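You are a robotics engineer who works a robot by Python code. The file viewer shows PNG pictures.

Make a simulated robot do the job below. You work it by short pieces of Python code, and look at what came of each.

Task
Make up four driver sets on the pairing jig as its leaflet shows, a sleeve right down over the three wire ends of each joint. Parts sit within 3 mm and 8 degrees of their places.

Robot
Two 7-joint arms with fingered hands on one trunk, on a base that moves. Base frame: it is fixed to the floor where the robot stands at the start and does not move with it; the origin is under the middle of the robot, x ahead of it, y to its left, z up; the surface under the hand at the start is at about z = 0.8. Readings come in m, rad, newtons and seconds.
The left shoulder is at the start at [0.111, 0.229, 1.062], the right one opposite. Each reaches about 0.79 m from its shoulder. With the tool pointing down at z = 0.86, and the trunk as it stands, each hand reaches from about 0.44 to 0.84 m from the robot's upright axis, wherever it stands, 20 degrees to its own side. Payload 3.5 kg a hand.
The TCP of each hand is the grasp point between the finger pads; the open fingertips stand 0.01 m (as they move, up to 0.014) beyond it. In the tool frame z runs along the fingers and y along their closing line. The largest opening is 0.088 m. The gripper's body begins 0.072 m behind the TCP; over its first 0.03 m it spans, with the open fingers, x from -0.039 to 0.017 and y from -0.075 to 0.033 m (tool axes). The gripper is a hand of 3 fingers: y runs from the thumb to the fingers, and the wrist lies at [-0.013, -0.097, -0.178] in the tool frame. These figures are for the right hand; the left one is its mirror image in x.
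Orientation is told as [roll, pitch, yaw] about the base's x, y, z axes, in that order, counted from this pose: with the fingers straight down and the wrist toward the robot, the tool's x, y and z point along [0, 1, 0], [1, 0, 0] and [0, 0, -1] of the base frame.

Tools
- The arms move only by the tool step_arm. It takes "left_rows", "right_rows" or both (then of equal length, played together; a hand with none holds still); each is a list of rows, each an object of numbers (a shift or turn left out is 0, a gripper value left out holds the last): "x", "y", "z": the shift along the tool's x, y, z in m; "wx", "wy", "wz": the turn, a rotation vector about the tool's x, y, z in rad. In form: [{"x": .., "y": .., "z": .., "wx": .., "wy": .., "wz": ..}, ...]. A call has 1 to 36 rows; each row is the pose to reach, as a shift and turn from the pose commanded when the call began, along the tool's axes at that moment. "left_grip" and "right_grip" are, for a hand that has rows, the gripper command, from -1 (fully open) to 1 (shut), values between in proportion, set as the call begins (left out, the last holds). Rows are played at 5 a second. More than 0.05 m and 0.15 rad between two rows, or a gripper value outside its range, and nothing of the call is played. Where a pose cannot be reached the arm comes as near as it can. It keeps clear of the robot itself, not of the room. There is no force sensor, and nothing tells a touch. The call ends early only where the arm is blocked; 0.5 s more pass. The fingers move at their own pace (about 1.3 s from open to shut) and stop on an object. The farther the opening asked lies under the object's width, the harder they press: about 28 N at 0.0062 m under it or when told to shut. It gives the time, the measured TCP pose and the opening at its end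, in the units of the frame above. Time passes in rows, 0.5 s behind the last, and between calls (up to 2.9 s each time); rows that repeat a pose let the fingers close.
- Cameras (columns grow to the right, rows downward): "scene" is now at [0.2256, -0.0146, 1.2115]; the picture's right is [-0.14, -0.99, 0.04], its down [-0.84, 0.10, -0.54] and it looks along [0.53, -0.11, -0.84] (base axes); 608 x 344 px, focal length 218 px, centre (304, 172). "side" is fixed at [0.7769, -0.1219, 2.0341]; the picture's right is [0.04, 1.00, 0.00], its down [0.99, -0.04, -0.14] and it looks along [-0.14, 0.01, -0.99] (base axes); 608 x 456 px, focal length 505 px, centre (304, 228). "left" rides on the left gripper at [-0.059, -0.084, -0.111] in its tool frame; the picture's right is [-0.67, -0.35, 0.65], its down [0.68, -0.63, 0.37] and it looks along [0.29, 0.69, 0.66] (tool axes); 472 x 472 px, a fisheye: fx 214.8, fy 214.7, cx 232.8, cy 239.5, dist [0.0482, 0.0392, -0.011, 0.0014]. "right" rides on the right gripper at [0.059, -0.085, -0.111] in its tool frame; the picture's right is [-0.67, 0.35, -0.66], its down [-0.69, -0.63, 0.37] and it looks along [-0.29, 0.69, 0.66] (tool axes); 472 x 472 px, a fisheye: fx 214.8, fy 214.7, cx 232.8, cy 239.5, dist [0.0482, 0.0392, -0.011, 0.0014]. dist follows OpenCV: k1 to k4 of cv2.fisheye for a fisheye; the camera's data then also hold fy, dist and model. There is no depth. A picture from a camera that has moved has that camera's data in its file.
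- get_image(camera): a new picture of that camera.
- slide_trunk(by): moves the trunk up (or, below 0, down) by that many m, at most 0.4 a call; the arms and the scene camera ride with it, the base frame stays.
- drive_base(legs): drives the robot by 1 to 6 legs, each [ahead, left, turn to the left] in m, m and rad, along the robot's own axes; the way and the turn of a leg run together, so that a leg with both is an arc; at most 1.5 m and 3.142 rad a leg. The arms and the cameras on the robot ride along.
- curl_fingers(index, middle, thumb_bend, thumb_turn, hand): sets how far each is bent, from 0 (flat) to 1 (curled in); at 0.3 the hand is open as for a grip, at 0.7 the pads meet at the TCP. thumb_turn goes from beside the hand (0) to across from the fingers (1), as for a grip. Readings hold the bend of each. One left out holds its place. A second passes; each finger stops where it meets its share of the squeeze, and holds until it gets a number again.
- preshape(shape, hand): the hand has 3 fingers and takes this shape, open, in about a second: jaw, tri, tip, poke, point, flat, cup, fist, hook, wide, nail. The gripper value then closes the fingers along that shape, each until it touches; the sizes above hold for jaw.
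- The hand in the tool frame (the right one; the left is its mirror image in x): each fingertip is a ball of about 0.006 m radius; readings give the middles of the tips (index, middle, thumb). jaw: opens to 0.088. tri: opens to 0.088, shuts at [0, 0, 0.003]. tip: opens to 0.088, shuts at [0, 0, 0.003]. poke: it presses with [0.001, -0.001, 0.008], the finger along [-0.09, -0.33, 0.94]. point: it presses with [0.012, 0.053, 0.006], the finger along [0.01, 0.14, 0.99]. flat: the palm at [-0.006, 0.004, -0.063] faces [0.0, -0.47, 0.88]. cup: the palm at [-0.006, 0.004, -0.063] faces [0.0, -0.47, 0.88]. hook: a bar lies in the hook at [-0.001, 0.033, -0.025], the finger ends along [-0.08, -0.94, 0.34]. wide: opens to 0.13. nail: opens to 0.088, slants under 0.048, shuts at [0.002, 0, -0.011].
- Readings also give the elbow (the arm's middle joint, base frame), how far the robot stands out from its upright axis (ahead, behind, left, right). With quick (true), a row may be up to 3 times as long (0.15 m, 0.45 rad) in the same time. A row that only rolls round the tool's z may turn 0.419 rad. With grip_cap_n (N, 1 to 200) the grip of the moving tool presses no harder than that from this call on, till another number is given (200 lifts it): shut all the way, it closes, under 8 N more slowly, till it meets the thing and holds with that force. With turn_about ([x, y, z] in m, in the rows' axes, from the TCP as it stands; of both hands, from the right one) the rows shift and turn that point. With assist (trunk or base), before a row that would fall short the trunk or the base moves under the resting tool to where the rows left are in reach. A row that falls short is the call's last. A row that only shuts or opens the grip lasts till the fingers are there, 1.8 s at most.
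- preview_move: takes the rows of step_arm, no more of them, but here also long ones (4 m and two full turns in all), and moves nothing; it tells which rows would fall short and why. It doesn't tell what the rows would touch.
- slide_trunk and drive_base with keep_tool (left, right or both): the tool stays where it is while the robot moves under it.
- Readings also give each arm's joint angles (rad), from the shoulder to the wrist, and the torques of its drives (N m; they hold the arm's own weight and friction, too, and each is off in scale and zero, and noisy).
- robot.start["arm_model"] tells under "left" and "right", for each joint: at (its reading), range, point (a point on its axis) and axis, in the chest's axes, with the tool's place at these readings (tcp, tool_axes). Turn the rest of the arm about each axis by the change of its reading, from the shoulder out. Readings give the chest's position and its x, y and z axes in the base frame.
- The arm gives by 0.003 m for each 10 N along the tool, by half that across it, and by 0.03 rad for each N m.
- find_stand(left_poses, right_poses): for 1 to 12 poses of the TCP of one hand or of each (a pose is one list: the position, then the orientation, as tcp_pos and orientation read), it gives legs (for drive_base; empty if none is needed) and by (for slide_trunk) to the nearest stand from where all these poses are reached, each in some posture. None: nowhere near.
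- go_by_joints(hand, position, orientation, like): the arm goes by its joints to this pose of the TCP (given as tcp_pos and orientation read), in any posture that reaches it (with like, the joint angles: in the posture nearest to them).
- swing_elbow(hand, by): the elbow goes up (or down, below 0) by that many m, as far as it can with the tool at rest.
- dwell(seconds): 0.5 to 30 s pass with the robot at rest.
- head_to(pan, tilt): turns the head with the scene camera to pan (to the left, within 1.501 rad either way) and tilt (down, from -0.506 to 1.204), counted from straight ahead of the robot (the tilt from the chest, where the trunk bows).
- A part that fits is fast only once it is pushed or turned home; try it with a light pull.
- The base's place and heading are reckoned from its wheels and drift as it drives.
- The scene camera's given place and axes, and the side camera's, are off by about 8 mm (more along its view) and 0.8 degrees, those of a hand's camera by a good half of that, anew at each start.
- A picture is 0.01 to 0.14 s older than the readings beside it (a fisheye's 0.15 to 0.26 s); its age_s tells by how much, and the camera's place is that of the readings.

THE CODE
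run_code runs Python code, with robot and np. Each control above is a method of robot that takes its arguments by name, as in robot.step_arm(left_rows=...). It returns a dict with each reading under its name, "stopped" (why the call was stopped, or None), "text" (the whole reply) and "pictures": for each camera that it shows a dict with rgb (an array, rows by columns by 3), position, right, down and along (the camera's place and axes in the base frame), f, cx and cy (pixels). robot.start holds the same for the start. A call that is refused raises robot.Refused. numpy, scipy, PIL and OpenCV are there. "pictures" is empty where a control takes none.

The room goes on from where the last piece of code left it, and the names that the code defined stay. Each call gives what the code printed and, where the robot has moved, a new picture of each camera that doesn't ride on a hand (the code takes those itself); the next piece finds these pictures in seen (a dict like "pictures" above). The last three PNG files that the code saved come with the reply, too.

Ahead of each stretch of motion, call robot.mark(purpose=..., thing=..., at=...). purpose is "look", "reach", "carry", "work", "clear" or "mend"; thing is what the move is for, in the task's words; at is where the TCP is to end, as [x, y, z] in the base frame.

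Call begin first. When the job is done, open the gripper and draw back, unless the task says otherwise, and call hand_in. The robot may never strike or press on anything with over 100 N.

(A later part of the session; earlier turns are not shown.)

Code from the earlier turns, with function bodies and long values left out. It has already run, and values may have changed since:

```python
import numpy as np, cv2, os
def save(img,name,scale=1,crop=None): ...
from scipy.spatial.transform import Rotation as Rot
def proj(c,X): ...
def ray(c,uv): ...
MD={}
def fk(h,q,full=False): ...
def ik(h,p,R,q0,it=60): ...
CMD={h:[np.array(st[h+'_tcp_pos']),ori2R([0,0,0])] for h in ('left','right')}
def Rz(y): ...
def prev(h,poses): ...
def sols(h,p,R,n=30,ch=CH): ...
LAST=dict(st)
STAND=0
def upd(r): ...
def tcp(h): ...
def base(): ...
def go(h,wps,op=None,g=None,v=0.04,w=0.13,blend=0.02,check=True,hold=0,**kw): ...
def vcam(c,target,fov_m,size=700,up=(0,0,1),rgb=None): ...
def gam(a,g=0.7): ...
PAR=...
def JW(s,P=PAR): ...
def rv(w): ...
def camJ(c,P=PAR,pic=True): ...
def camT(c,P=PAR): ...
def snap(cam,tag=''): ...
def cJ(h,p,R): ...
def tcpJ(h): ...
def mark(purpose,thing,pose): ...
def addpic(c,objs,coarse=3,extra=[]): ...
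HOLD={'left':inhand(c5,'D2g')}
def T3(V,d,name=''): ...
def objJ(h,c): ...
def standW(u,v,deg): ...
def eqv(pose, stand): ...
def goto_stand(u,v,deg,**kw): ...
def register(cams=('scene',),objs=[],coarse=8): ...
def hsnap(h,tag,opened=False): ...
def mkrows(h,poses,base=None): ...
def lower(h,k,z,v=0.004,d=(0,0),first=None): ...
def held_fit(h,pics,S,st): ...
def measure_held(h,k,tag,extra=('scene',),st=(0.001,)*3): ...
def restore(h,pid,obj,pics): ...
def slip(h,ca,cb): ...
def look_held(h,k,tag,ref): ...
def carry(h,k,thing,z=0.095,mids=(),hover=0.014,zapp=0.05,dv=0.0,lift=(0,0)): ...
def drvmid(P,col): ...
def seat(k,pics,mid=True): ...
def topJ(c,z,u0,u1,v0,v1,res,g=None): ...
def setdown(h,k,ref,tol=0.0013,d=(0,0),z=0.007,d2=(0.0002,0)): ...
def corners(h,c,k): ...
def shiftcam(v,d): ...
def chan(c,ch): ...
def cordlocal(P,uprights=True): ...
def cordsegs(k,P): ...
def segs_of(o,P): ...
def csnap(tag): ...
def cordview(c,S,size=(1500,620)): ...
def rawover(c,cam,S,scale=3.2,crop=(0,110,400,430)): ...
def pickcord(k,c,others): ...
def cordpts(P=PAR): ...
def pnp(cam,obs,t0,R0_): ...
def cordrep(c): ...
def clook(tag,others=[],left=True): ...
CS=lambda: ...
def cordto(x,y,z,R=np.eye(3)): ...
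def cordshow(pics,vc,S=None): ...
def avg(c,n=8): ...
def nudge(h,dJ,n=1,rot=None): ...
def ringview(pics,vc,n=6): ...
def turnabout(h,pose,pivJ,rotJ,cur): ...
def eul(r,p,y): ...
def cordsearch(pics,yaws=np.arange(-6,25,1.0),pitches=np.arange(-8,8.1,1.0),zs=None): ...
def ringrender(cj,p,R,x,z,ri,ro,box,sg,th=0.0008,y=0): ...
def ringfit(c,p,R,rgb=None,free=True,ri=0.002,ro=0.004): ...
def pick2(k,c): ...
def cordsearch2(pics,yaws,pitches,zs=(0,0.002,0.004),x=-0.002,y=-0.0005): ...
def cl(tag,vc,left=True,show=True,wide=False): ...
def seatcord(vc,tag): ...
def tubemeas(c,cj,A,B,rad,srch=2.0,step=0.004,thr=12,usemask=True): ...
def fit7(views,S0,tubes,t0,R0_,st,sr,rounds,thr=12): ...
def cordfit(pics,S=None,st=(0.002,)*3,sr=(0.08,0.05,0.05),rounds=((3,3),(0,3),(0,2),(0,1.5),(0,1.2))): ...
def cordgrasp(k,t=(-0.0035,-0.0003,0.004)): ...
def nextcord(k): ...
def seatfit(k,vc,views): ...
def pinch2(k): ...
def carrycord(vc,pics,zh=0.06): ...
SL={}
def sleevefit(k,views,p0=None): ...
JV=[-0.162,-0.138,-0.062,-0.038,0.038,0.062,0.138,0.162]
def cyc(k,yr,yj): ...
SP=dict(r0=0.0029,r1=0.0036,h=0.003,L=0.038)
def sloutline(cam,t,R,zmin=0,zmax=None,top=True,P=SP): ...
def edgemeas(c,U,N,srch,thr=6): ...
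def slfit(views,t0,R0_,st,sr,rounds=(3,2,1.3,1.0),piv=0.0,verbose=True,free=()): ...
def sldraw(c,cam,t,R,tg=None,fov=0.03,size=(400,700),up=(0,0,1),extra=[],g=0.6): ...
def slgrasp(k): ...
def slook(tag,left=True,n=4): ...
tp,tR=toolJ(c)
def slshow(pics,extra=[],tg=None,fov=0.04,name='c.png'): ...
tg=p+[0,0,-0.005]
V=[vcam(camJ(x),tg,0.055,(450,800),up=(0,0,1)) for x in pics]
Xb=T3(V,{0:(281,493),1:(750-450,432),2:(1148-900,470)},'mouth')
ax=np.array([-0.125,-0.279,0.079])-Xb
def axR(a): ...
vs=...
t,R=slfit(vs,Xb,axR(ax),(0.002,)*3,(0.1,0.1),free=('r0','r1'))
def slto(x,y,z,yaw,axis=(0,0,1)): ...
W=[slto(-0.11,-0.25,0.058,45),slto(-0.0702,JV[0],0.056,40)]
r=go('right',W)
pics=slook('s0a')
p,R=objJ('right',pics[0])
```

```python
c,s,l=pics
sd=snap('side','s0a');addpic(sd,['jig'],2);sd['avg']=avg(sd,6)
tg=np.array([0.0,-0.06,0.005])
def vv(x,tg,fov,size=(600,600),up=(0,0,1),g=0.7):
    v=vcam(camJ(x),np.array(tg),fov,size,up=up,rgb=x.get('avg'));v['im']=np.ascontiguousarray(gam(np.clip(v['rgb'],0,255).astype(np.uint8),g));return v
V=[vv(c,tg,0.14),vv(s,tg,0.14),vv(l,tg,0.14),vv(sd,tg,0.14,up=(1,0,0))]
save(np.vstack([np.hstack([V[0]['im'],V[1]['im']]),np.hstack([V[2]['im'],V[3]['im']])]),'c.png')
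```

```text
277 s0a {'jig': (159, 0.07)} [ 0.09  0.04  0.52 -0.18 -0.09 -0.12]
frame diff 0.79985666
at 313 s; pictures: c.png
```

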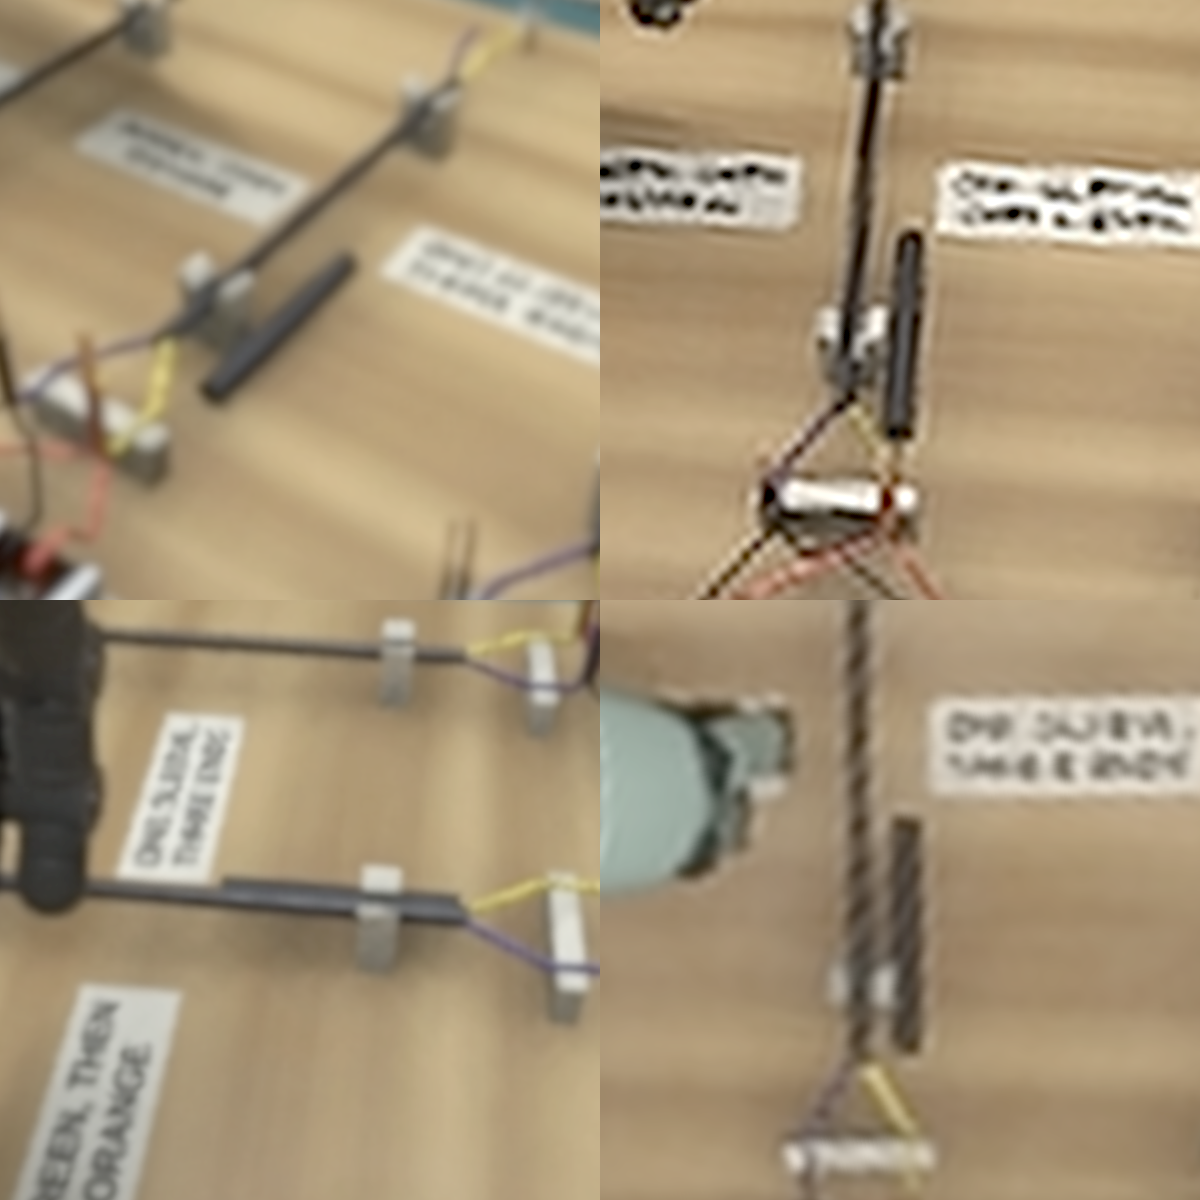

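```python
import types
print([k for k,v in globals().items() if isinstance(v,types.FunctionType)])
print({k:LAST[k] for k in LAST if k not in('pictures','text')})
am=robot.start['arm_model']['right']
print(am)
Vs=[vv(c,tg,0.14),vv(s,tg,0.14),vv(l,tg,0.14),vv(sd,tg,0.14,up=(1,0,0))]
A=T3(Vs,{0:(210,394),1:(299,434),3:(306,452)},'near')
B=T3(Vs,{0:(350,260),1:(309,235),3:(305,217)},'far')
```

```text
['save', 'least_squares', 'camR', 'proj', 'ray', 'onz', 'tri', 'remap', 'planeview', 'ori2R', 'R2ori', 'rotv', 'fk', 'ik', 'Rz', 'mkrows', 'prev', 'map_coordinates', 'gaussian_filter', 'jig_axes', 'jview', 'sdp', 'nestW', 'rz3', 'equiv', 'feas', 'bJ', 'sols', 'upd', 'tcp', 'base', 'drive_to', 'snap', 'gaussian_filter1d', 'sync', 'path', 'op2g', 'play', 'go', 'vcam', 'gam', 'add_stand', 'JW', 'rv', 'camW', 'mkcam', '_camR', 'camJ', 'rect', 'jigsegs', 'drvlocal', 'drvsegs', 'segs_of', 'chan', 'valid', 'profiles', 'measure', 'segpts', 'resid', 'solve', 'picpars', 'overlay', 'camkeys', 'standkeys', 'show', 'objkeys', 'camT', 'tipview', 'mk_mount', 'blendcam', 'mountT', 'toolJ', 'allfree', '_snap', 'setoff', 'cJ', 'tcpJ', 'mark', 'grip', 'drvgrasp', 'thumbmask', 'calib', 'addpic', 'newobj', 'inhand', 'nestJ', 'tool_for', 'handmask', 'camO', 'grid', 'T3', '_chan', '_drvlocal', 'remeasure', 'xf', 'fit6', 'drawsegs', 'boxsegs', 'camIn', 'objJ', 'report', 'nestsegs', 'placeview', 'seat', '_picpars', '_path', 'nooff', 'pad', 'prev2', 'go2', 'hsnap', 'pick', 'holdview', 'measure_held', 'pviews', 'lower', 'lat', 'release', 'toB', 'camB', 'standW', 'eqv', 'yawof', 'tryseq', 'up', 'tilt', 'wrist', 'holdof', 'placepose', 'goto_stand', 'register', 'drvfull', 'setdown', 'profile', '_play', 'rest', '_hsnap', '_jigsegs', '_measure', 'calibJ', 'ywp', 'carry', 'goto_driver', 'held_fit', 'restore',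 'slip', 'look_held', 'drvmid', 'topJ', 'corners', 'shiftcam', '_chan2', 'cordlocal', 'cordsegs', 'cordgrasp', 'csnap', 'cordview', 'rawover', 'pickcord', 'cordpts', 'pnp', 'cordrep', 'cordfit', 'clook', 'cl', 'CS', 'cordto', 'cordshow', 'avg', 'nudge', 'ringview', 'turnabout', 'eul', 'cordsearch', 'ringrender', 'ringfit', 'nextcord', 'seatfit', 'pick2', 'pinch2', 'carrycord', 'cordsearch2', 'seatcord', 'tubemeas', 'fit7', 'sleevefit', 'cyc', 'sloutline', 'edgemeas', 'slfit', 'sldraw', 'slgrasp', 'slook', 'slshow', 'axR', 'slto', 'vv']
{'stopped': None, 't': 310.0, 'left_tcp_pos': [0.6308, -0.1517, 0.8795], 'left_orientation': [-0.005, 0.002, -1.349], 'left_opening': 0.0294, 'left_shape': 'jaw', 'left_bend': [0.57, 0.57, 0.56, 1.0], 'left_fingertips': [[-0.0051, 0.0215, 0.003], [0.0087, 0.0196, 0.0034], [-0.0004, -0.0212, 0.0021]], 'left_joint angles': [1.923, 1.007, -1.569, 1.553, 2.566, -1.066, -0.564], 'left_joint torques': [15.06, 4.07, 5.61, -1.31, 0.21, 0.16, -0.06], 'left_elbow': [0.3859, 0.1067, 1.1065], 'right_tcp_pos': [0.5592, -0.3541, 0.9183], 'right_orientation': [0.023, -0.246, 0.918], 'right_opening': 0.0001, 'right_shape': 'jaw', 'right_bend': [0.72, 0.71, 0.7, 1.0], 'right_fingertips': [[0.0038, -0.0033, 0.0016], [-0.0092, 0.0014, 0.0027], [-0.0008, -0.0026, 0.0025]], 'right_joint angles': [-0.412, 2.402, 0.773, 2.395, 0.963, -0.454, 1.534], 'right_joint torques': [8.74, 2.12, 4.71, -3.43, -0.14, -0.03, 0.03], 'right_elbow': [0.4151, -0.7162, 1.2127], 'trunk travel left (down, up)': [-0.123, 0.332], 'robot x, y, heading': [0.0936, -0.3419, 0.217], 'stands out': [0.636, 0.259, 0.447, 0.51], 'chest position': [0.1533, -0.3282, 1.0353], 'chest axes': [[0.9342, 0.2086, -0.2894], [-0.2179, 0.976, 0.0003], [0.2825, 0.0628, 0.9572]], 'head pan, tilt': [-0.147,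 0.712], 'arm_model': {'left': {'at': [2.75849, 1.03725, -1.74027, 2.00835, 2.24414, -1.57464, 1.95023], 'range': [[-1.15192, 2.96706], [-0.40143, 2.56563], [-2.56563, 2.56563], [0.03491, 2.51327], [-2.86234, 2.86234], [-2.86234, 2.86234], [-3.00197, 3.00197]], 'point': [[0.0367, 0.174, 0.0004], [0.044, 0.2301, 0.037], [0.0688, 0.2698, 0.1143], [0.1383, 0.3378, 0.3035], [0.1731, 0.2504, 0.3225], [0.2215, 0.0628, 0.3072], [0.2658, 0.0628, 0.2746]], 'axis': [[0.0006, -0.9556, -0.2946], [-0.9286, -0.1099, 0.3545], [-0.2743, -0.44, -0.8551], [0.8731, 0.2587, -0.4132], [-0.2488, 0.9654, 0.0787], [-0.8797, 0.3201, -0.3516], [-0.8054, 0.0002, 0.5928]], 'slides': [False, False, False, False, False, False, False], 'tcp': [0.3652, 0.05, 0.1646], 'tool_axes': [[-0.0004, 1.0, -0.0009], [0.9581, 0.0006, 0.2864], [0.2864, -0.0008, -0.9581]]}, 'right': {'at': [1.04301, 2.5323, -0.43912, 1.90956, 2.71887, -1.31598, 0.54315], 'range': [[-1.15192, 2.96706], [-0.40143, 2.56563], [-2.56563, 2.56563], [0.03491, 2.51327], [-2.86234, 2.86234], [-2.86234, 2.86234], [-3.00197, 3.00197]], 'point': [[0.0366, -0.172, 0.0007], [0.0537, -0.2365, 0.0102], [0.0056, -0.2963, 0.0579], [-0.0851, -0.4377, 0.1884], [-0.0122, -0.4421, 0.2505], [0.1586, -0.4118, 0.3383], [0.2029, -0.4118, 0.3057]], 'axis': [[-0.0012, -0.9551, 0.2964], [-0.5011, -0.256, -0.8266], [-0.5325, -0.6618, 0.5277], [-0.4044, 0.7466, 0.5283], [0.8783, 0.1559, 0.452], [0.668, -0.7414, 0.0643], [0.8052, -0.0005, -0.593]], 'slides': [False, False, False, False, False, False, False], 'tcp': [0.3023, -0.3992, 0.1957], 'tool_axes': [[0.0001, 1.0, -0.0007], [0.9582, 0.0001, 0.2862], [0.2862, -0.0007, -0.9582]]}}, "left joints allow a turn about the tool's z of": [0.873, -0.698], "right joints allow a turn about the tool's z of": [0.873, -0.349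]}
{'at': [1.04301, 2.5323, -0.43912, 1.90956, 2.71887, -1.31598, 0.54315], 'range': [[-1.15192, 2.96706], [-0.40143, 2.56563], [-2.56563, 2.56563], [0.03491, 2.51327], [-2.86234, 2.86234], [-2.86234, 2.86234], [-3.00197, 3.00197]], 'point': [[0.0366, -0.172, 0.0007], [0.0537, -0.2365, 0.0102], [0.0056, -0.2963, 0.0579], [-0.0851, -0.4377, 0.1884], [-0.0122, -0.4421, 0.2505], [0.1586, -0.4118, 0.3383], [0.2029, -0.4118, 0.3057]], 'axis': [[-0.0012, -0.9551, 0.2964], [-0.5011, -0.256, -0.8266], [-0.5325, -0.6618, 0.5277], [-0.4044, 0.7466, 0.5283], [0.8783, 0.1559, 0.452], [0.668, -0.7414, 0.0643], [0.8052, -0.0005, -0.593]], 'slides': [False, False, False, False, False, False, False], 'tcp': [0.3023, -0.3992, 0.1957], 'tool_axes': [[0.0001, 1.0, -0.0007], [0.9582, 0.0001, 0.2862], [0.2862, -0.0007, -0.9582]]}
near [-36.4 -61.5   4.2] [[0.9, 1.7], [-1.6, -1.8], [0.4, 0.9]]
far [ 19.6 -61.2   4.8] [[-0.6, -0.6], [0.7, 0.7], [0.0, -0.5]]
at 313 s; pictures: none, as the robot has not moved
```

```python
def Rh(psi,tau):
    p,t=np.radians([psi,tau]);z=np.array([np.cos(p)*np.cos(t),np.sin(p)*np.cos(t),-np.sin(t)]);x=np.array([np.cos(p)*np.sin(t),np.sin(p)*np.sin(t),np.cos(t)])
    return np.stack([x,np.cross(z,x),z],1)
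print(Rz(0)); 
def chest(): return np.array(LAST['chest position']),np.array(LAST['chest axes']).T
def solJ(h,pJ,RJ,n=25,dJ=(0,0,0)):
    Rj,tj=JW(STAND);ch=chest();ch=(ch[0]+Rj@np.array(dJ,float),ch[1])
    S=sols(h,Rj@np.array(pJ)+tj,Rj@RJ,n,ch)
    return [(q,Rj.T@(e-tj)) for q,e in S]
Rj,tj=JW(STAND);print('chest J',Rj.T@(chest()[0]-tj),'jig z',tj)
q0=np.array(LAST['right_joint angles']);print(fk('right',q0)[0],chest()[1].T@(np.array(LAST['right_tcp_pos'])-chest()[0]))
rg=MD['right']['rng']
for name,p in [('j-',(-0.07,-0.162,0.07)),('j0',(-0.07,0,0.07)),('j+',(-0.07,0.162,0.07)),('r0',(-0.125,-0.31,0.04)),('r7',(-0.125,-0.49,0.04))]:
    for psi in (-30,0,30,60,90):
        S=solJ('right',p,Rh(psi,15),20)
        if S:
            mg=[np.minimum(q-rg[:,0],rg[:,1]-q).min() for q,e in S];i=int(np.argmax(mg))
            j=int(np.argmin([np.abs(q-q0).sum() for q,e in S]))
            print(name,psi,len(S),'best',np.round(S[i][0],2),round(mg[i],2),np.round(S[i][1],2),'| near',np.round(S[j][0],2),round(mg[j],2))
        else: print(name,psi,'none')
```

```text
[[ 0.  1.  0.]
 [ 1.  0.  0.]
 [ 0.  0. -1.]]
chest J [-0.4653 -0.0522  0.2251] jig z [ 0.5965 -0.177   0.8102]
[ 0.4031 -0.1123  0.0021] [ 0.4076 -0.1138  0.001 ]
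j- -30 4 best [ 2.3   0.17 -2.11  1.86 -2.51  2.67  0.26] 0.19 [-0.14 -0.17  0.33] | near [ 0.61 -0.29 -0.64  1.84  0.13  2.83 -2.08] 0.03
j- 0 11 best [ 2.45  0.15 -2.23  2.25 -2.59  2.27  0.63] 0.26 [-0.16 -0.15  0.37] | near [ 0.42 -0.05 -0.8   2.24 -0.64 -2.19  2.97] 0.03
j- 30 none
j- 60 none
j- 90 13 best [ 0.3   0.25  0.16  2.34  1.53 -1.41  1.27] 0.18 [-0.39 -0.36 -0.08] | near [-0.84  2.54  0.49  2.25  1.68  0.99  0.87] 0.03
j0 -30 1 best [ 2.45 -0.36 -2.2   1.12 -2.26  2.67 -0.16] 0.04 [-0.23 -0.04  0.29] | near [ 2.45 -0.36 -2.2   1.12 -2.26  2.67 -0.16] 0.04
j0 0 4 best [ 2.6  -0.22 -2.09  1.68 -2.26  2.17  0.34] 0.19 [-0.23 -0.06  0.35] | near [ 0.77 -0.32 -0.96  1.67 -0.13 -2.82 -2.59] 0.04
j0 30 11 best [ 0.86  0.07 -1.12  2.11  0.05 -2.46 -2.91] 0.09 [-0.25 -0.25 -0.04] | near [ 0.17 -0.37 -0.89  2.09 -0.93 -1.37  2.45] 0.03
j0 60 9 best [ 0.3  -0.07 -0.68  2.33 -0.11 -1.25  2.  ] 0.18 [-0.41 -0.25 -0.08] | near [ 0.3  -0.07 -0.68  2.33 -0.11 -1.25  2.  ] 0.18
j0 90 6 best [ 0.39 -0.1  -0.27  2.27  0.91 -1.35  1.34] 0.25 [-0.38 -0.24 -0.08] | near [ 0.39 -0.1  -0.27  2.27  0.91 -1.35  1.34] 0.25
j+ -30 none
j+ 0 none
j+ 30 10 best [ 2.35 -0.27 -1.87  1.43  1.77 -2.26 -1.63] 0.13 [-0.21 -0.06  0.29] | near [ 1.29 -0.3  -1.22  1.43  1.44  2.65 -1.44] 0.1
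j+ 60 13 best [ 1.51  0.11 -1.42  1.84  2.27  2.03 -0.84] 0.52 [-0.14 -0.21  0.11] | near [ 0.51 -0.37 -0.87  1.81 -0.49 -1.23  2.32] 0.03
j+ 90 10 best [ 2.39  0.17 -2.21  1.91  0.21 -1.29 -1.83] 0.35 [-0.15 -0.16  0.35] | near [ 0.56 -0.3  -0.58  1.89  0.39 -1.06  1.51] 0.11
r0 -30 10 best [ 2.14  0.46 -2.3   2.34 -2.62  2.56  0.72] 0.17 [-0.11 -0.26  0.3 ] | near [ 0.01 -0.37 -0.45  2.31 -1.24 -1.71  2.88] 0.03
r0 0 none
r0 30 none
r0 60 2 best [-1.12  1.95  0.45  2.47  1.7   1.09  0.43] 0.03 [-0.38 -0.58  0.3 ] | near [-1.12  1.95  0.45  2.47  1.7   1.09  0.43] 0.03
r0 90 11 best [-0.26  1.92 -0.26  2.19  0.8   0.79  1.44] 0.33 [-0.38 -0.58  0.29] | near [-0.26  1.92 -0.26  2.19  0.8   0.79  1.44] 0.33
r7 -30 6 best [ 0.06  0.52 -0.08  2.48  1.42  2.27 -1.48] 0.04 [-0.46 -0.44 -0.05] | near [ 0.15 -0.33  0.32  2.48 -0.76 -1.22  2.35] 0.03
r7 0 none
r7 30 12 best [-0.81  1.11  0.44  2.35 -0.59 -0.53 -2.81] 0.16 [-0.58 -0.55  0.18] | near [-0.68  0.9   0.48  2.36 -0.19 -0.39  2.87] 0.13
r7 60 14 best [ 0.52  0.15  1.42  2.04  2.19 -2.38  1.34] 0.47 [-0.34 -0.35 -0.07] | near [-1.12  1.53  0.57  1.97  0.79  0.73  1.58] 0.03
r7 90 9 best [ 1.19  1.94 -1.89  1.62  0.21  1.44  1.64] 0.63 [-0.38 -0.58  0.3 ] | near [-0.2   1.94 -0.52  1.59  0.29  1.46  1.63] 0.62
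at 313 s; pictures: none, as the robot has not moved
```

```python
ct=camT(c);v=vcam(ct,[-0.015,0,0.005],0.12,800,up=(1,0,0),rgb=c['avg']);im=np.ascontiguousarray(gam(np.clip(v['rgb'],0,255).astype(np.uint8),0.55))
for tau,col in [(0,(255,0,0)),(15,(0,255,0)),(25,(0,0,255)),(35,(255,255,0))]:
    a=np.array([np.cos(np.radians(tau)),0,-np.sin(np.radians(tau))]);m=np.array([0,0,0.003])
    for d in np.arange(-0.046,0.0091,0.005): cv2.circle(im,tuple(np.round(proj(v,m+a*d)).astype(int)),3,col,-1)
    for d in (-0.05,-0.055,-0.06,-0.065): cv2.circle(im,tuple(np.round(proj(v,m+a*d)).astype(int)),3,col,1)
save(im,'c.png')
def track(h,poses,q,ch):
    Rj,tj=JW(STAND);out=[];rg=MD[h]['rng']
    for p,R in poses:
        pc=ch[1].T@(Rj@np.array(p)+tj-ch[0]);Rc=ch[1].T@Rj@R
        q,ok=ik(h,pc,Rc,q,60);out.append((ok,q.copy()))
    return out
def bestm(h,p,R,dJ,n=14,fam=lambda q,e:True):
    S=[x for x in solJ(h,p,R,n,dJ) if fam(*x)];rg=MD[h]['rng']
    if not S: return None
    mg=[np.minimum(q-rg[:,0],rg[:,1]-q).min() for q,e in S];i=int(np.argmax(mg));return mg[i],S[i][0],S[i][1]
for du,dv in [(-0.1,0),(-0.2,0),(-0.1,0.1),(-0.2,0.1)]:
    print('stand',du,dv)
    for name,p,pss in [('j-',(-0.07,-0.162,0.07),(30,50,70)),('j+',(-0.07,0.162,0.07),(30,50,70)),('r1',(-0.125,-0.31,0.04),(30,50,70)),('r7',(-0.125,-0.49,0.04),(30,50,70))]:
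        for psi in pss:
            b=bestm('right',p,Rh(psi,20),(du,dv,0))
            print('  ',name,psi,None if b is None else (round(b[0],2),np.round(b[1],2),np.round(b[2],2)))
```

```text
stand -0.1 0
   j- 30 (np.float64(0.24), array([ 0.43, -0.11, -0.29,  2.27,  2.1 ,  1.44, -1.86]), array([-0.46, -0.24, -0.08]))
   j- 50 (np.float64(0.2), array([ 0.43, -0.15, -0.02,  2.31,  0.37, -1.35,  1.59]), array([-0.46, -0.24, -0.08]))
   j- 70 (np.float64(0.07), array([ 1.4 ,  1.37, -1.45,  2.25, -0.04, -0.78, -2.93]), array([-0.33, -0.53,  0.22]))
   j+ 30 (np.float64(0.21), array([ 1.53, -0.19, -1.18,  1.2 ,  2.09,  2.25, -1.05]), array([-0.28, -0.13,  0.11]))
   j+ 50 (np.float64(0.29), array([ 1.63,  0.09, -1.37,  1.51,  0.59, -1.87, -2.71]), array([-0.23, -0.19,  0.14]))
   j+ 70 (np.float64(0.1), array([ 1.71,  0.31, -1.48,  1.65,  0.42, -1.34, -2.9 ]), array([-0.21, -0.25,  0.18]))
   r1 30 (np.float64(0.05), array([-1.11,  2.46,  0.72,  2.41,  2.4 ,  1.81,  0.05]), array([-0.34, -0.5 ,  0.31]))
   r1 50 (np.float64(0.11), array([ 0.06,  0.57,  0.16,  2.4 ,  0.71, -0.97,  1.82]), array([-0.56, -0.46, -0.04]))
   r1 70 (np.float64(0.32), array([ 0.03,  1.05,  0.09,  2.19, -2.12,  0.48, -2.02]), array([-0.54, -0.55,  0.06]))
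   r7 30 (np.float64(0.34), array([-0.56,  1.63,  0.24,  2.18,  2.45,  0.8 ,  0.11]), array([-0.54, -0.59,  0.24]))
   r7 50 (np.float64(0.5), array([ 0.53,  2.  , -1.11,  2.01, -1.18, -0.76, -1.64]), array([-0.48, -0.57,  0.32]))
   r7 70 (np.float64(0.73), array([-0.26,  1.82, -0.16,  1.67, -2.13, -0.77, -0.87]), array([-0.49, -0.59,  0.27]))
stand -0.2 0
   j- 30 (np.float64(0.48), array([ 1.  ,  0.64, -0.74,  1.94,  2.38,  1.72, -1.13]), array([-0.4 , -0.41,  0.04]))
   j- 50 (np.float64(0.57), array([ 0.71,  0.28, -0.15,  1.94,  0.37, -1.19,  1.98]), array([-0.47, -0.34, -0.04]))
   j- 70 (np.float64(0.68), array([ 0.98,  0.99, -0.71,  1.83,  0.62, -0.59,  2.25]), array([-0.42, -0.49,  0.1 ]))
   j+ 30 (np.float64(0.21), array([ 1.88, -0.19, -1.54,  0.73,  0.83, -1.67, -2.64]), array([-0.37, -0.1 ,  0.19]))
   j+ 50 (np.float64(0.11), array([ 2.25, -0.04, -2.19,  1.12, -2.76,  1.13,  0.15]), array([-0.36, -0.12,  0.29]))
   j+ 70 (np.float64(0.31), array([ 1.43,  0.15, -0.99,  1.23,  0.23, -0.92,  2.69]), array([-0.34, -0.23,  0.1 ]))
   r1 30 (np.float64(0.26), array([ 0.53,  0.96, -0.41,  2.18,  2.6 ,  1.36, -0.99]), array([-0.52, -0.52,  0.04]))
   r1 50 (np.float64(0.44), array([ 0.37,  0.67,  0.03,  2.08,  0.67, -0.9 ,  1.89]), array([-0.56, -0.47, -0.02]))
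   r1 70 (np.float64(0.65), array([ 0.44,  1.08, -0.17,  1.86, -1.98,  0.46, -2.1 ]), array([-0.54, -0.54,  0.07]))
   r7 30 (np.float64(0.58), array([ 0.41,  0.39,  0.56,  1.93,  0.8 , -1.07,  1.49]), array([-0.56, -0.41, -0.06]))
   r7 50 (np.float64(0.83), array([ 0.17,  1.29, -0.  ,  1.69, -1.76,  0.21, -2.01]), array([-0.59, -0.58,  0.13]))
   r7 70 (np.float64(0.82), array([ 0.91,  1.64, -1.16,  1.39,  0.36,  0.7 ,  2.19]), array([-0.52, -0.58,  0.23]))
stand -0.1 0.1
   j- 30 (np.float64(0.14), array([ 0.42,  0.45, -0.2 ,  2.38,  0.19, -1.55,  2.46]), array([-0.45, -0.31, -0.06]))
   j- 50 (np.float64(0.19), array([ 0.38,  0.26,  0.15,  2.32,  0.71, -1.3 ,  1.72]), array([-0.47, -0.26, -0.07]))
   j- 70 (np.float64(0.33), array([ 1.36,  1.64, -1.52,  2.18, -0.58, -0.46, -2.56]), array([-0.4 , -0.47,  0.26]))
   j+ 30 (np.float64(0.39), array([ 1.38,  0.13, -1.19,  1.68,  0.69, -2.47, -2.5 ]), array([-0.25, -0.12,  0.08]))
   j+ 50 (np.float64(0.46), array([ 1.44,  0.38, -1.28,  1.89,  2.41,  1.93, -0.91]), array([-0.23, -0.19,  0.11]))
   j+ 70 (np.float64(0.54), array([ 2.13,  0.53, -2.03,  1.95,  0.4 , -1.31, -2.29]), array([-0.21, -0.18,  0.31]))
   r1 30 (np.float64(0.13), array([-0.07,  0.8 ,  0.2 ,  2.38,  0.33, -0.99,  2.42]), array([-0.58, -0.41,  0.01]))
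   r1 50 (np.float64(0.32), array([-0.2 ,  1.09,  0.26,  2.2 ,  0.66, -0.42,  2.02]), array([-0.58, -0.46,  0.09]))
   r1 70 (np.float64(0.58), array([-0.25,  1.59,  0.06,  1.94,  0.46,  0.31,  2.1 ]), array([-0.53, -0.49,  0.22]))
   r7 30 (np.float64(0.58), array([ 1.35,  0.23,  1.95,  1.93,  1.07, -2.25,  0.65]), array([-0.25, -0.22,  0.07]))
   r7 50 (np.float64(0.61), array([ 1.17,  1.96, -1.8 ,  1.65, -1.65, -0.84, -1.09]), array([-0.49, -0.48,  0.3 ]))
   r7 70 (np.float64(0.67), array([ 0.38,  0.79,  0.87,  1.26,  2.2 , -1.73,  0.71]), array([-0.46, -0.41,  0.02]))
stand -0.2 0.1
   j- 30 (np.float64(0.5), array([ 0.65,  0.39, -0.14,  2.01,  0.18, -1.36,  2.33]), array([-0.48, -0.28, -0.04]))
   j- 50 (np.float64(0.56), array([ 0.7 ,  0.92, -0.36,  1.95,  0.49, -0.91,  2.39]), array([-0.48, -0.4 ,  0.05]))
   j- 70 (np.float64(0.76), array([ 0.68,  0.51,  0.14,  1.75,  1.27, -1.1 ,  1.25]), array([-0.47, -0.32, -0.02]))
   j+ 30 (np.float64(0.55), array([ 1.8 ,  0.22, -1.54,  1.35,  0.88, -1.93, -2.45]), array([-0.31, -0.11,  0.2 ]))
   j+ 50 (np.float64(0.45), array([ 2.19,  0.31, -2.11,  1.54,  0.77, -1.3 , -2.25]), array([-0.32, -0.11,  0.31]))
   j+ 70 (np.float64(0.66), array([ 1.12,  0.26, -0.67,  1.55,  0.33, -0.96,  2.26]), array([-0.37, -0.19,  0.03]))
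   r1 30 (np.float64(0.43), array([ 0.39,  0.31,  0.37,  2.08,  0.54, -1.11,  1.72]), array([-0.56, -0.28, -0.07]))
   r1 50 (np.float64(0.54), array([ 1.66,  1.69, -2.03,  1.94, -0.73, -0.65, -2.12]), array([-0.5 , -0.46,  0.28]))
   r1 70 (np.float64(0.88), array([ 0.38,  0.89,  0.22,  1.63,  1.88, -0.88,  0.81]), array([-0.56, -0.42,  0.03]))
   r7 30 (np.float64(0.88), array([ 0.33,  0.7 ,  0.57,  1.64,  1.08, -0.84,  1.34]), array([-0.57, -0.39, -0.01]))
   r7 50 (np.float64(0.89), array([ 0.64,  1.68, -0.93,  1.34,  0.71,  0.52,  2.07]), array([-0.55, -0.48,  0.23]))
   r7 70 (np.float64(0.8), array([ 1.19,  1.51, -1.63,  0.83,  0.27,  1.22,  2.15]), array([-0.48, -0.46,  0.22]))
at 313 s; pictures: c.png
```

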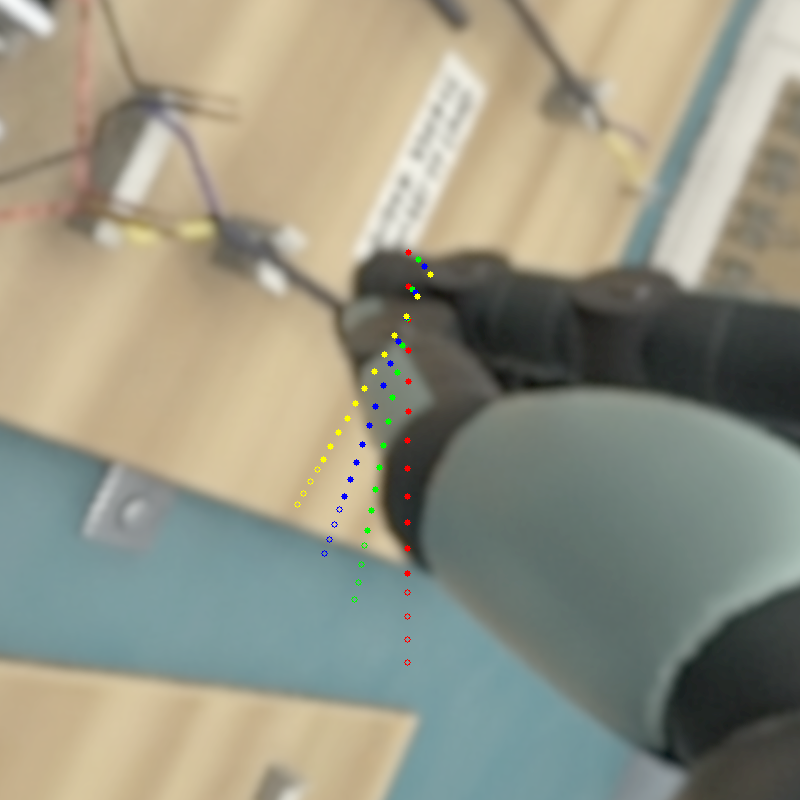

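```python
print({k:round(v,4) for k,v in PAR.items() if not any(ch.isdigit() for ch in k)})
def WJ(p,R):
    Rj,tj=JW(STAND);return Rj@np.array(p,float)+tj,Rj@R
for (su,sv) in [(-0.68,0.02),(-0.70,0.02),(-0.72,0.04)]:
    st=standW(su,sv,0);print('STAND',su,sv)
    seqR=[WJ((-0.17,-0.40,0.10),Rh(62,40)),WJ((-0.135,-0.51,0.045),Rh(60,20)),WJ((-0.125,-0.49,0.04),Rh(60,20)),WJ((-0.125,-0.49,0.10),Rh(60,20)),WJ((-0.12,-0.2,0.11),Rh(55,20)),WJ((-0.07,0.162,0.10),Rh(50,20)),WJ((-0.07,0.162,0.06),Rh(50,20)),WJ((-0.1,0.1,0.11),Rh(50,20)),WJ((-0.125,-0.31,0.10),Rh(60,20)),WJ((-0.125,-0.31,0.04),Rh(60,20)),WJ((-0.07,-0.162,0.10),Rh(50,20)),WJ((-0.07,-0.162,0.06),Rh(50,20))]
    print(prev('right',[eqv(p,st) for p in seqR]))
    seqL=[WJ((-0.02,0.25,0.06),Rz(np.radians(-70))),WJ((-0.02,0.15,0.06),Rz(np.radians(-70))),WJ((-0.02,0.05,0.06),Rz(np.radians(-65))),WJ((-0.02,-0.05,0.06),Rz(np.radians(-65)))]
    print(prev('left',[eqv(p,st) for p in seqL]))
```

```text
{'bu': np.float64(0.1648), 'bv': np.float64(0.2096), 'nu': np.float64(-0.115), 'nl': np.float64(0.0231), 'nw': np.float64(0.0145), 'nh': np.float64(0.0066), 'np': np.float64(0.021), 'pitch': np.float64(0.1), 'lu': np.float64(0.0356), 'lh': np.float64(0.012), 'lw': np.float64(0.0333), 'cu': np.float64(-0.0594), 'ch': np.float64(0.013), 'cl': np.float64(0.017), 'zJ': np.float64(0.8102), 'dl': np.float64(0.0212), 'dw': np.float64(0.0109), 'dz': np.float64(0.0085), 'wby': np.float64(0.0051), 'wbz': np.float64(0.0033), 'wmy': np.float64(0.0074), 'wmz': np.float64(-0.0015), 'wex': np.float64(-0.0487), 'wey': np.float64(0.0086), 'wez': np.float64(-0.005), 'Grx': np.float64(0.0444), 'Gry': np.float64(-0.0318), 'Grz': np.float64(-0.0051), 'Grlx': np.float64(0.0305), 'Grly': np.float64(-0.0062), 'Grlz': np.float64(-0.0057), 'Gkx': np.float64(0.0443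), 'Gky': np.float64(-0.008), 'Gkz': np.float64(-0.0059), 'Gklx': np.float64(0.0305), 'Gkly': np.float64(0.0018), 'Gklz': np.float64(-0.006), 'Orx': np.float64(0.0444), 'Ory': np.float64(0.008), 'Orz': np.float64(-0.0055), 'Orlx': np.float64(0.0303), 'Orly': np.float64(-0.002), 'Orlz': np.float64(-0.0055), 'Okx': np.float64(0.0443), 'Oky': np.float64(0.032), 'Okz': np.float64(-0.0075), 'Oklx': np.float64(0.0374), 'Okly': np.float64(0.0197), 'Oklz': np.float64(-0.0014), 'cw': np.float64(0.003), 'pu': np.float64(0.142), 'cz': np.float64(0.0084), 'Cux': np.float64(-0.0982), 'Cuy': np.float64(0.0119), 'Cbx': np.float64(-0.0837), 'Cry': np.float64(0.0014), 'Cjx': np.float64(0.066), 'Crx': 0.1128, 'Cye': np.float64(0.1012), 'Cpx': np.float64(0.0952), 'Cpy': np.float64(0.011), 'Cpz': np.float64(0.0002), 'Crz': np.float64(0.001)}
STAND -0.68 0.02
right hand would fall short: row 1, 2, 3, 4, 5, 6, 7, 8, 9, 10, 11, 12 (row 1: joint 2 at its end (1 is at the shoulder); short by 0.389 m and 0.576 rad; the last pose is in reach with the trunk moved by 0.3 m; with assist the robot looks for a place from which the rows are in reach)
right fingertips at the last pose, as now bent (base frame): [[0.723, -0.253, 1.684], [0.725, -0.258, 1.671], [0.722, -0.255, 1.679]]
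left hand would fall short: row 1, 2, 3, 4 (row 1: joint 6 at its end (1 is at the shoulder); short by 0.459 m and 0.297 rad; no clear posture reaches the last pose from here; with assist the robot looks for a place from which the rows are in reach)
left fingertips at the last pose, as now bent (base frame): [[0.737, -0.153, 1.677], [0.746, -0.141, 1.677], [0.709, -0.122, 1.678]]
STAND -0.7 0.02
right hand would fall short: row 1, 2, 3, 4, 5, 6, 7, 8, 9, 10, 11, 12 (row 1: joint 2 at its end (1 is at the shoulder); short by 0.4 m and 0.576 rad; the last pose is in reach with the trunk moved by 0.3 m; with assist the robot looks for a place from which the rows are in reach)
right fingertips at the last pose, as now bent (base frame): [[0.741, -0.245, 1.684], [0.743, -0.249, 1.672], [0.74, -0.246, 1.679]]
left hand would fall short: row 1, 2, 3, 4 (row 1: joint 5 at its end (1 is at the shoulder); short by 0.472 m and 0.314 rad; no clear posture reaches the last pose from here; it does with the base 0.45 m ahead and 0.0 to the left and the trunk moved by 0.3; with assist the robot looks for a place from which the rows are in reach)
left fingertips at the last pose, as now bent (base frame): [[0.756, -0.144, 1.677], [0.764, -0.133, 1.677], [0.727, -0.113, 1.678]]
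STAND -0.72 0.04
right hand would fall short: row 1, 2, 3, 4, 5, 6, 7, 8, 9, 10, 11, 12 (row 1: joint 2 at its end (1 is at the shoulder); short by 0.412 m and 0.593 rad; no clear posture reaches the last pose from here; it does with the base 0.1 m ahead and 0.0 to the left and the trunk moved by 0.3; with assist the robot looks for a place from which the rows are in reach)
right fingertips at the last pose, as now bent (base frame): [[0.768, -0.255, 1.684], [0.77, -0.259, 1.672], [0.767, -0.256, 1.679]]
left hand would fall short: row 1, 2, 3, 4 (row 1: joint 5 at its end (1 is at the shoulder); short by 0.481 m and 0.314 rad; no clear posture reaches the last pose from here; with assist the robot looks for a place from which the rows are in reach)
left fingertips at the last pose, as now bent (base frame): [[0.782, -0.154, 1.677], [0.79, -0.143, 1.677], [0.753, -0.123, 1.678]]
at 315 s; pictures: scene, side
```

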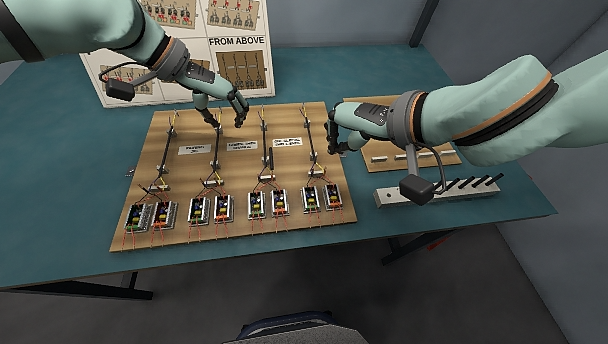

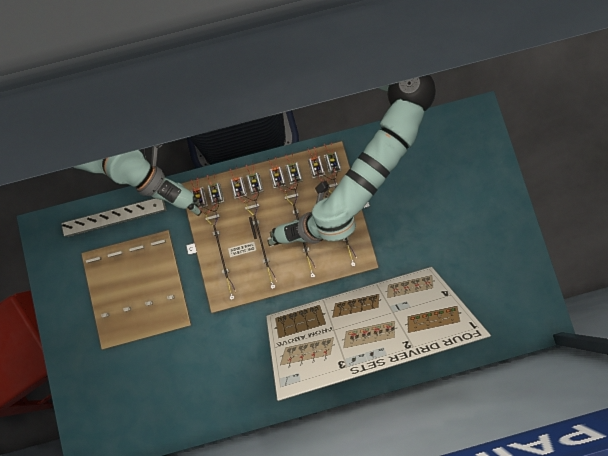

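```python
def PJ(p,R): return np.array(p,float),R
for (su,sv) in [(-0.66,0.02),(-0.68,0.02),(-0.70,0.02),(-0.72,0.04)]:
    st=(su,sv,0);print('STAND',su,sv)
    seqR=[PJ((-0.2,-0.35,0.11),Rh(62,50)),PJ((-0.135,-0.51,0.045),Rh(60,20)),PJ((-0.125,-0.49,0.04),Rh(60,20)),PJ((-0.125,-0.49,0.10),Rh(60,20)),PJ((-0.12,-0.2,0.11),Rh(55,20)),PJ((-0.07,0.162,0.10),Rh(50,20)),PJ((-0.07,0.162,0.06),Rh(50,20)),PJ((-0.1,0.1,0.11),Rh(50,20)),PJ((-0.125,-0.31,0.10),Rh(60,20)),PJ((-0.125,-0.31,0.04),Rh(60,20)),PJ((-0.07,-0.162,0.10),Rh(50,20)),PJ((-0.07,-0.162,0.06),Rh(50,20))]
    print(prev('right',[eqv(p,st) for p in seqR]))
    seqL=[PJ((-0.02,0.25,0.06),Rz(np.radians(-70))),PJ((-0.02,0.15,0.06),Rz(np.radians(-70))),PJ((-0.02,0.05,0.06),Rz(np.radians(-65))),PJ((-0.02,-0.05,0.06),Rz(np.radians(-65)))]
    print(prev('left',[eqv(p,st) for p in seqL]))
print(np.round(tcpJ('right')[1],2))
```

```text
STAND -0.66 0.02
every row is in reach
right fingertips at the last pose, as now bent (base frame): [[0.71, -0.391, 0.874], [0.711, -0.396, 0.861], [0.708, -0.392, 0.869]]
every row is in reach
left fingertips at the last pose, as now bent (base frame): [[0.743, -0.295, 0.867], [0.754, -0.286, 0.867], [0.722, -0.259, 0.868]]
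STAND -0.68 0.02
every row is in reach
right fingertips at the last pose, as now bent (base frame): [[0.73, -0.387, 0.875], [0.731, -0.391, 0.861], [0.728, -0.388, 0.869]]
every row is in reach
left fingertips at the last pose, as now bent (base frame): [[0.763, -0.291, 0.867], [0.773, -0.281, 0.867], [0.741, -0.254, 0.868]]
STAND -0.7 0.02
every row is in reach
right fingertips at the last pose, as now bent (base frame): [[0.749, -0.382, 0.874], [0.75, -0.387, 0.861], [0.747, -0.384, 0.869]]
every row is in reach
left fingertips at the last pose, as now bent (base frame): [[0.782, -0.286, 0.867], [0.793, -0.277, 0.867], [0.761, -0.25, 0.868]]
STAND -0.72 0.04
every row is in reach
right fingertips at the last pose, as now bent (base frame): [[0.773, -0.398, 0.875], [0.774, -0.402, 0.861], [0.771, -0.399, 0.869]]
left hand would fall short: row 4 (row 4: the arm is stretched; short by 0.017 m and 0.0 rad; the last pose is in reach with the trunk moved by -0.05 m; with assist the robot looks for a place from which the rows are in reach)
left fingertips at the last pose, as now bent (base frame): [[0.806, -0.302, 0.867], [0.817, -0.292, 0.867], [0.784, -0.265, 0.868]]
[[-0.65  0.74  0.17]
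 [ 0.76  0.63  0.17]
 [ 0.02  0.24 -0.97]]
at 317 s; pictures: scene, side
```

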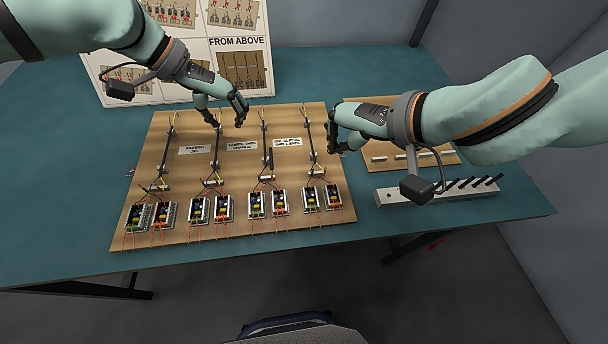

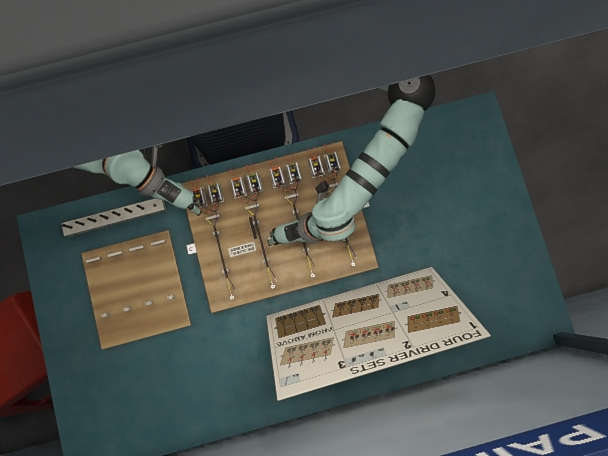

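```python
st=(-0.68,0.02,0)
seq=[PJ((-0.07,-0.162,0.10),Rh(50,20)),PJ((-0.03,-0.10,0.06),Rz(np.radians(90))),PJ((0.005,-0.07,0.003),Rz(np.radians(90))),PJ((-0.03,-0.10,-0.005),Rz(np.radians(90))),PJ((-0.05,-0.13,0.08),Rz(np.radians(90))),PJ((-0.07,-0.162,0.10),Rh(50,3)),PJ((-0.07,-0.162,0.065),Rh(50,3))]
t=prev('right',[eqv(p,st) for p in seq]);print(t)
if 'fall short' not in t:
    robot.mark(purpose='reach',thing='sleeves in the rack',at=[float(x) for x in WJ(SL[7]+[0,0,0.03],np.eye(3))[0]])
    r=goto_stand(-0.68,0.02,0)
    pp=register(('scene','left'))
```

```text
right hand would fall short: row 1, 2, 3, 4, 5, 6, 7 (row 1: joint 1, 7 at its end (1 is at the shoulder); short by 0.059 m and 0.576 rad; another posture of the arm reaches the last pose; with assist the robot looks for a place from which the rows are in reach)
right fingertips at the last pose, as now bent (base frame): [[0.73, -0.388, 0.88], [0.732, -0.389, 0.866], [0.728, -0.388, 0.874]]
at 319 s; pictures: scene, side
```

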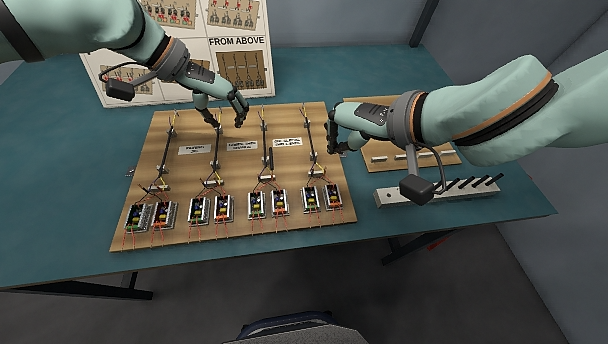

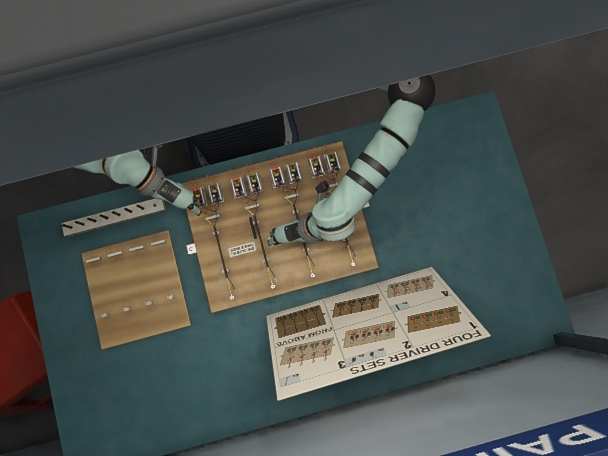

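```python
pre=[PJ((-0.2,-0.35,0.11),Rh(62,50)),PJ((-0.135,-0.51,0.045),Rh(60,20)),PJ((-0.125,-0.31,0.10),Rh(60,20))]
t=prev('right',[eqv(p,st) for p in pre+seq]);print(t)
if 'fall short' not in t:
    robot.mark(purpose='reach',thing='sleeves in the rack',at=[float(x) for x in WJ(SL[7]+[0,0,0.03],np.eye(3))[0]])
    r=goto_stand(-0.68,0.02,0)
    pp=register(('scene','left'))
```

```text
every row is in reach
right fingertips at the last pose, as now bent (base frame): [[0.73, -0.388, 0.88], [0.732, -0.389, 0.866], [0.728, -0.388, 0.874]]
base [-0.0616 -0.3037  0.217 ] stopped None
left cmd-tcp mm [ 7.3  5.5 -0.4]
right cmd-tcp mm [ 5.8  5.  -1.5]
{(278, 'jig'): (150, 0.13), (279, 'jig'): (171, 0.14)}
s6_0=597.23(0.51) s6_1=-177.20(0.62) s6_2=218.49(1.52)
base in J [-0.6706  0.0193 -0.8102] -0.08509950793588797
at 323 s; pictures: scene, side
```

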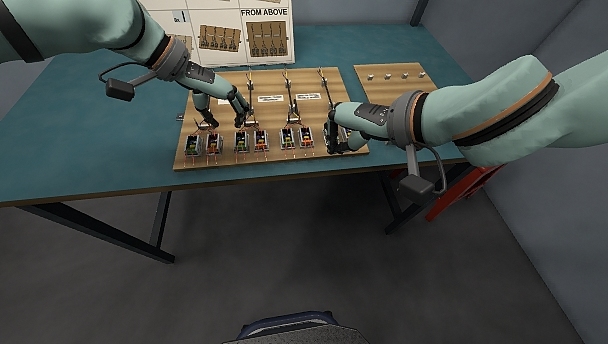

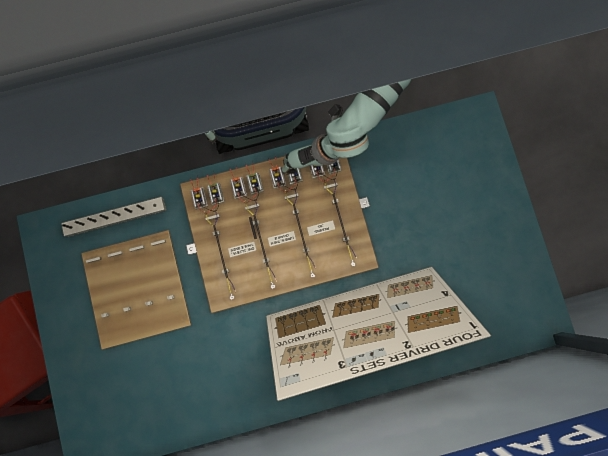

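```python
upd(robot.dwell(seconds=0.5))
print(base(),LAST['chest position'],LAST['chest axes'])
for h in CMD: print(h,'cmd-tcp mm',np.round((CMD[h][0]-tcp(h)[0])*1000,1),np.round(Rot.from_matrix(CMD[h][1]@tcp(h)[1].T).as_rotvec()*1000,1),np.round(tcpJ(h)[0]*1000,1))
for h in CMD: print(prev(h,[tuple(CMD[h])]))
for h in CMD:
    p,R=tcp(h);print(np.round(p+np.array(LAST[h+'_fingertips'])@R.T,4))
```

```text
[-0.0614 -0.3037  0.217 ] [-0.0068, -0.2926, 1.0359] [[0.9343, 0.2079, -0.2895], [-0.2171, 0.9761, 0.0003], [0.2826, 0.0626, 0.9572]]
left cmd-tcp mm [5.2 5.9 0.2] [-2.6 -6.7 -3.6] [-110.3   86.7   69.8]
right cmd-tcp mm [ 3.7  6.5 -1.4] [-1.8  0.8 -2.1] [-224.9  -95.8  108.9]
every row is in reach
left fingertips at the last pose, as now bent (base frame): [[0.47, -0.138, 0.877], [0.483, -0.134, 0.877], [0.466, -0.096, 0.878]]
every row is in reach
right fingertips at the last pose, as now bent (base frame): [[0.393, -0.315, 0.917], [0.406, -0.322, 0.916], [0.397, -0.32, 0.916]]
[[ 0.4705 -0.1386  0.8769]
 [ 0.4836 -0.1337  0.8765]
 [ 0.4658 -0.0959  0.878 ]]
[[ 0.3936 -0.3176  0.9159]
 [ 0.407  -0.3234  0.9166]
 [ 0.3979 -0.3215  0.916 ]]
at 326 s; pictures: scene, side
```

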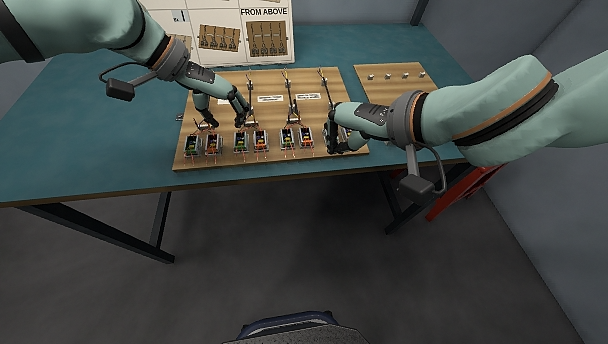

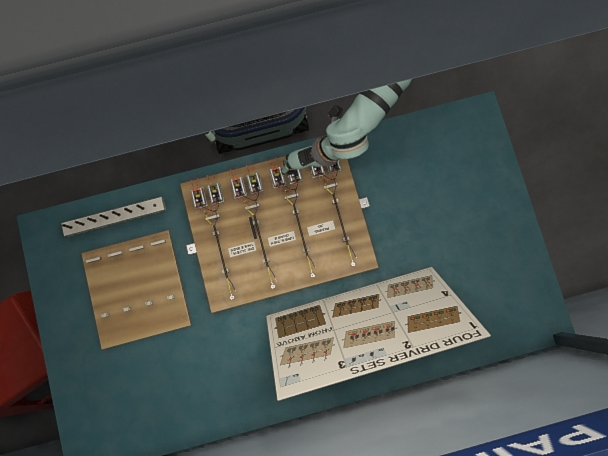

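```python
CMD['right'][0]=CMD['right'][0]+[-0.0051,-0.0042,0];CMD['left'][0]=CMD['left'][0]+[-0.0052,-0.0056,0]
s=snap('scene','st6');l=hsnap('left','st6')
pp=register(('scene','left'))
cs=camJ(pp[0])
for uv in [(480,185),(530,255),(585,335)]:
    d=ray(cs,np.array(uv,float));t=(-0.8102-cs['position'][2])/d[2];print(np.round(cs['position']+t*d,3))
sd=snap('side','st6');addpic(sd,['jig'],2);sd['avg']=avg(sd,4)
v=vv(sd,(-0.125,-0.385,0.02),0.3,size=(1200,400),up=(1,0,0))
for k in range(8):
    for z in (0.0107,0.0492): cv2.circle(v['im'],tuple(np.round(proj(v,np.r_[SL[k][:2],z])).astype(int)),3,(255,0,255),1)
save(v['im'],'c.png');print(np.round(SL,4))
```

```text
{(282, 'jig'): (149, 0.11), (283, 'jig'): (172, 0.12)}
s6_0=599.31(0.51) s6_1=-178.28(0.62) s6_2=217.28(1.52)
base in J [-0.6722  0.02   -0.8102] -0.016160320701488616
[ 0.08  -1.289 -0.81 ]
[-0.362 -1.315 -0.81 ]
[-0.718 -1.325 -0.81 ]
284 st6 {'jig': (184, 0.07)} [ 0.14  0.05  0.58 -0.15 -0.1  -0.2 ]
frame diff 0.8001837
Traceback (most recent call last):
  File "code173", line 11, in <module>
    save(v['im'],'c.png');print(np.round(SL,4))
                                ~~~~~~~~^^^^^^
TypeError: unsupported operand type(s) for *: 'dict' and 'float'
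at 328 s; pictures: c.png
```

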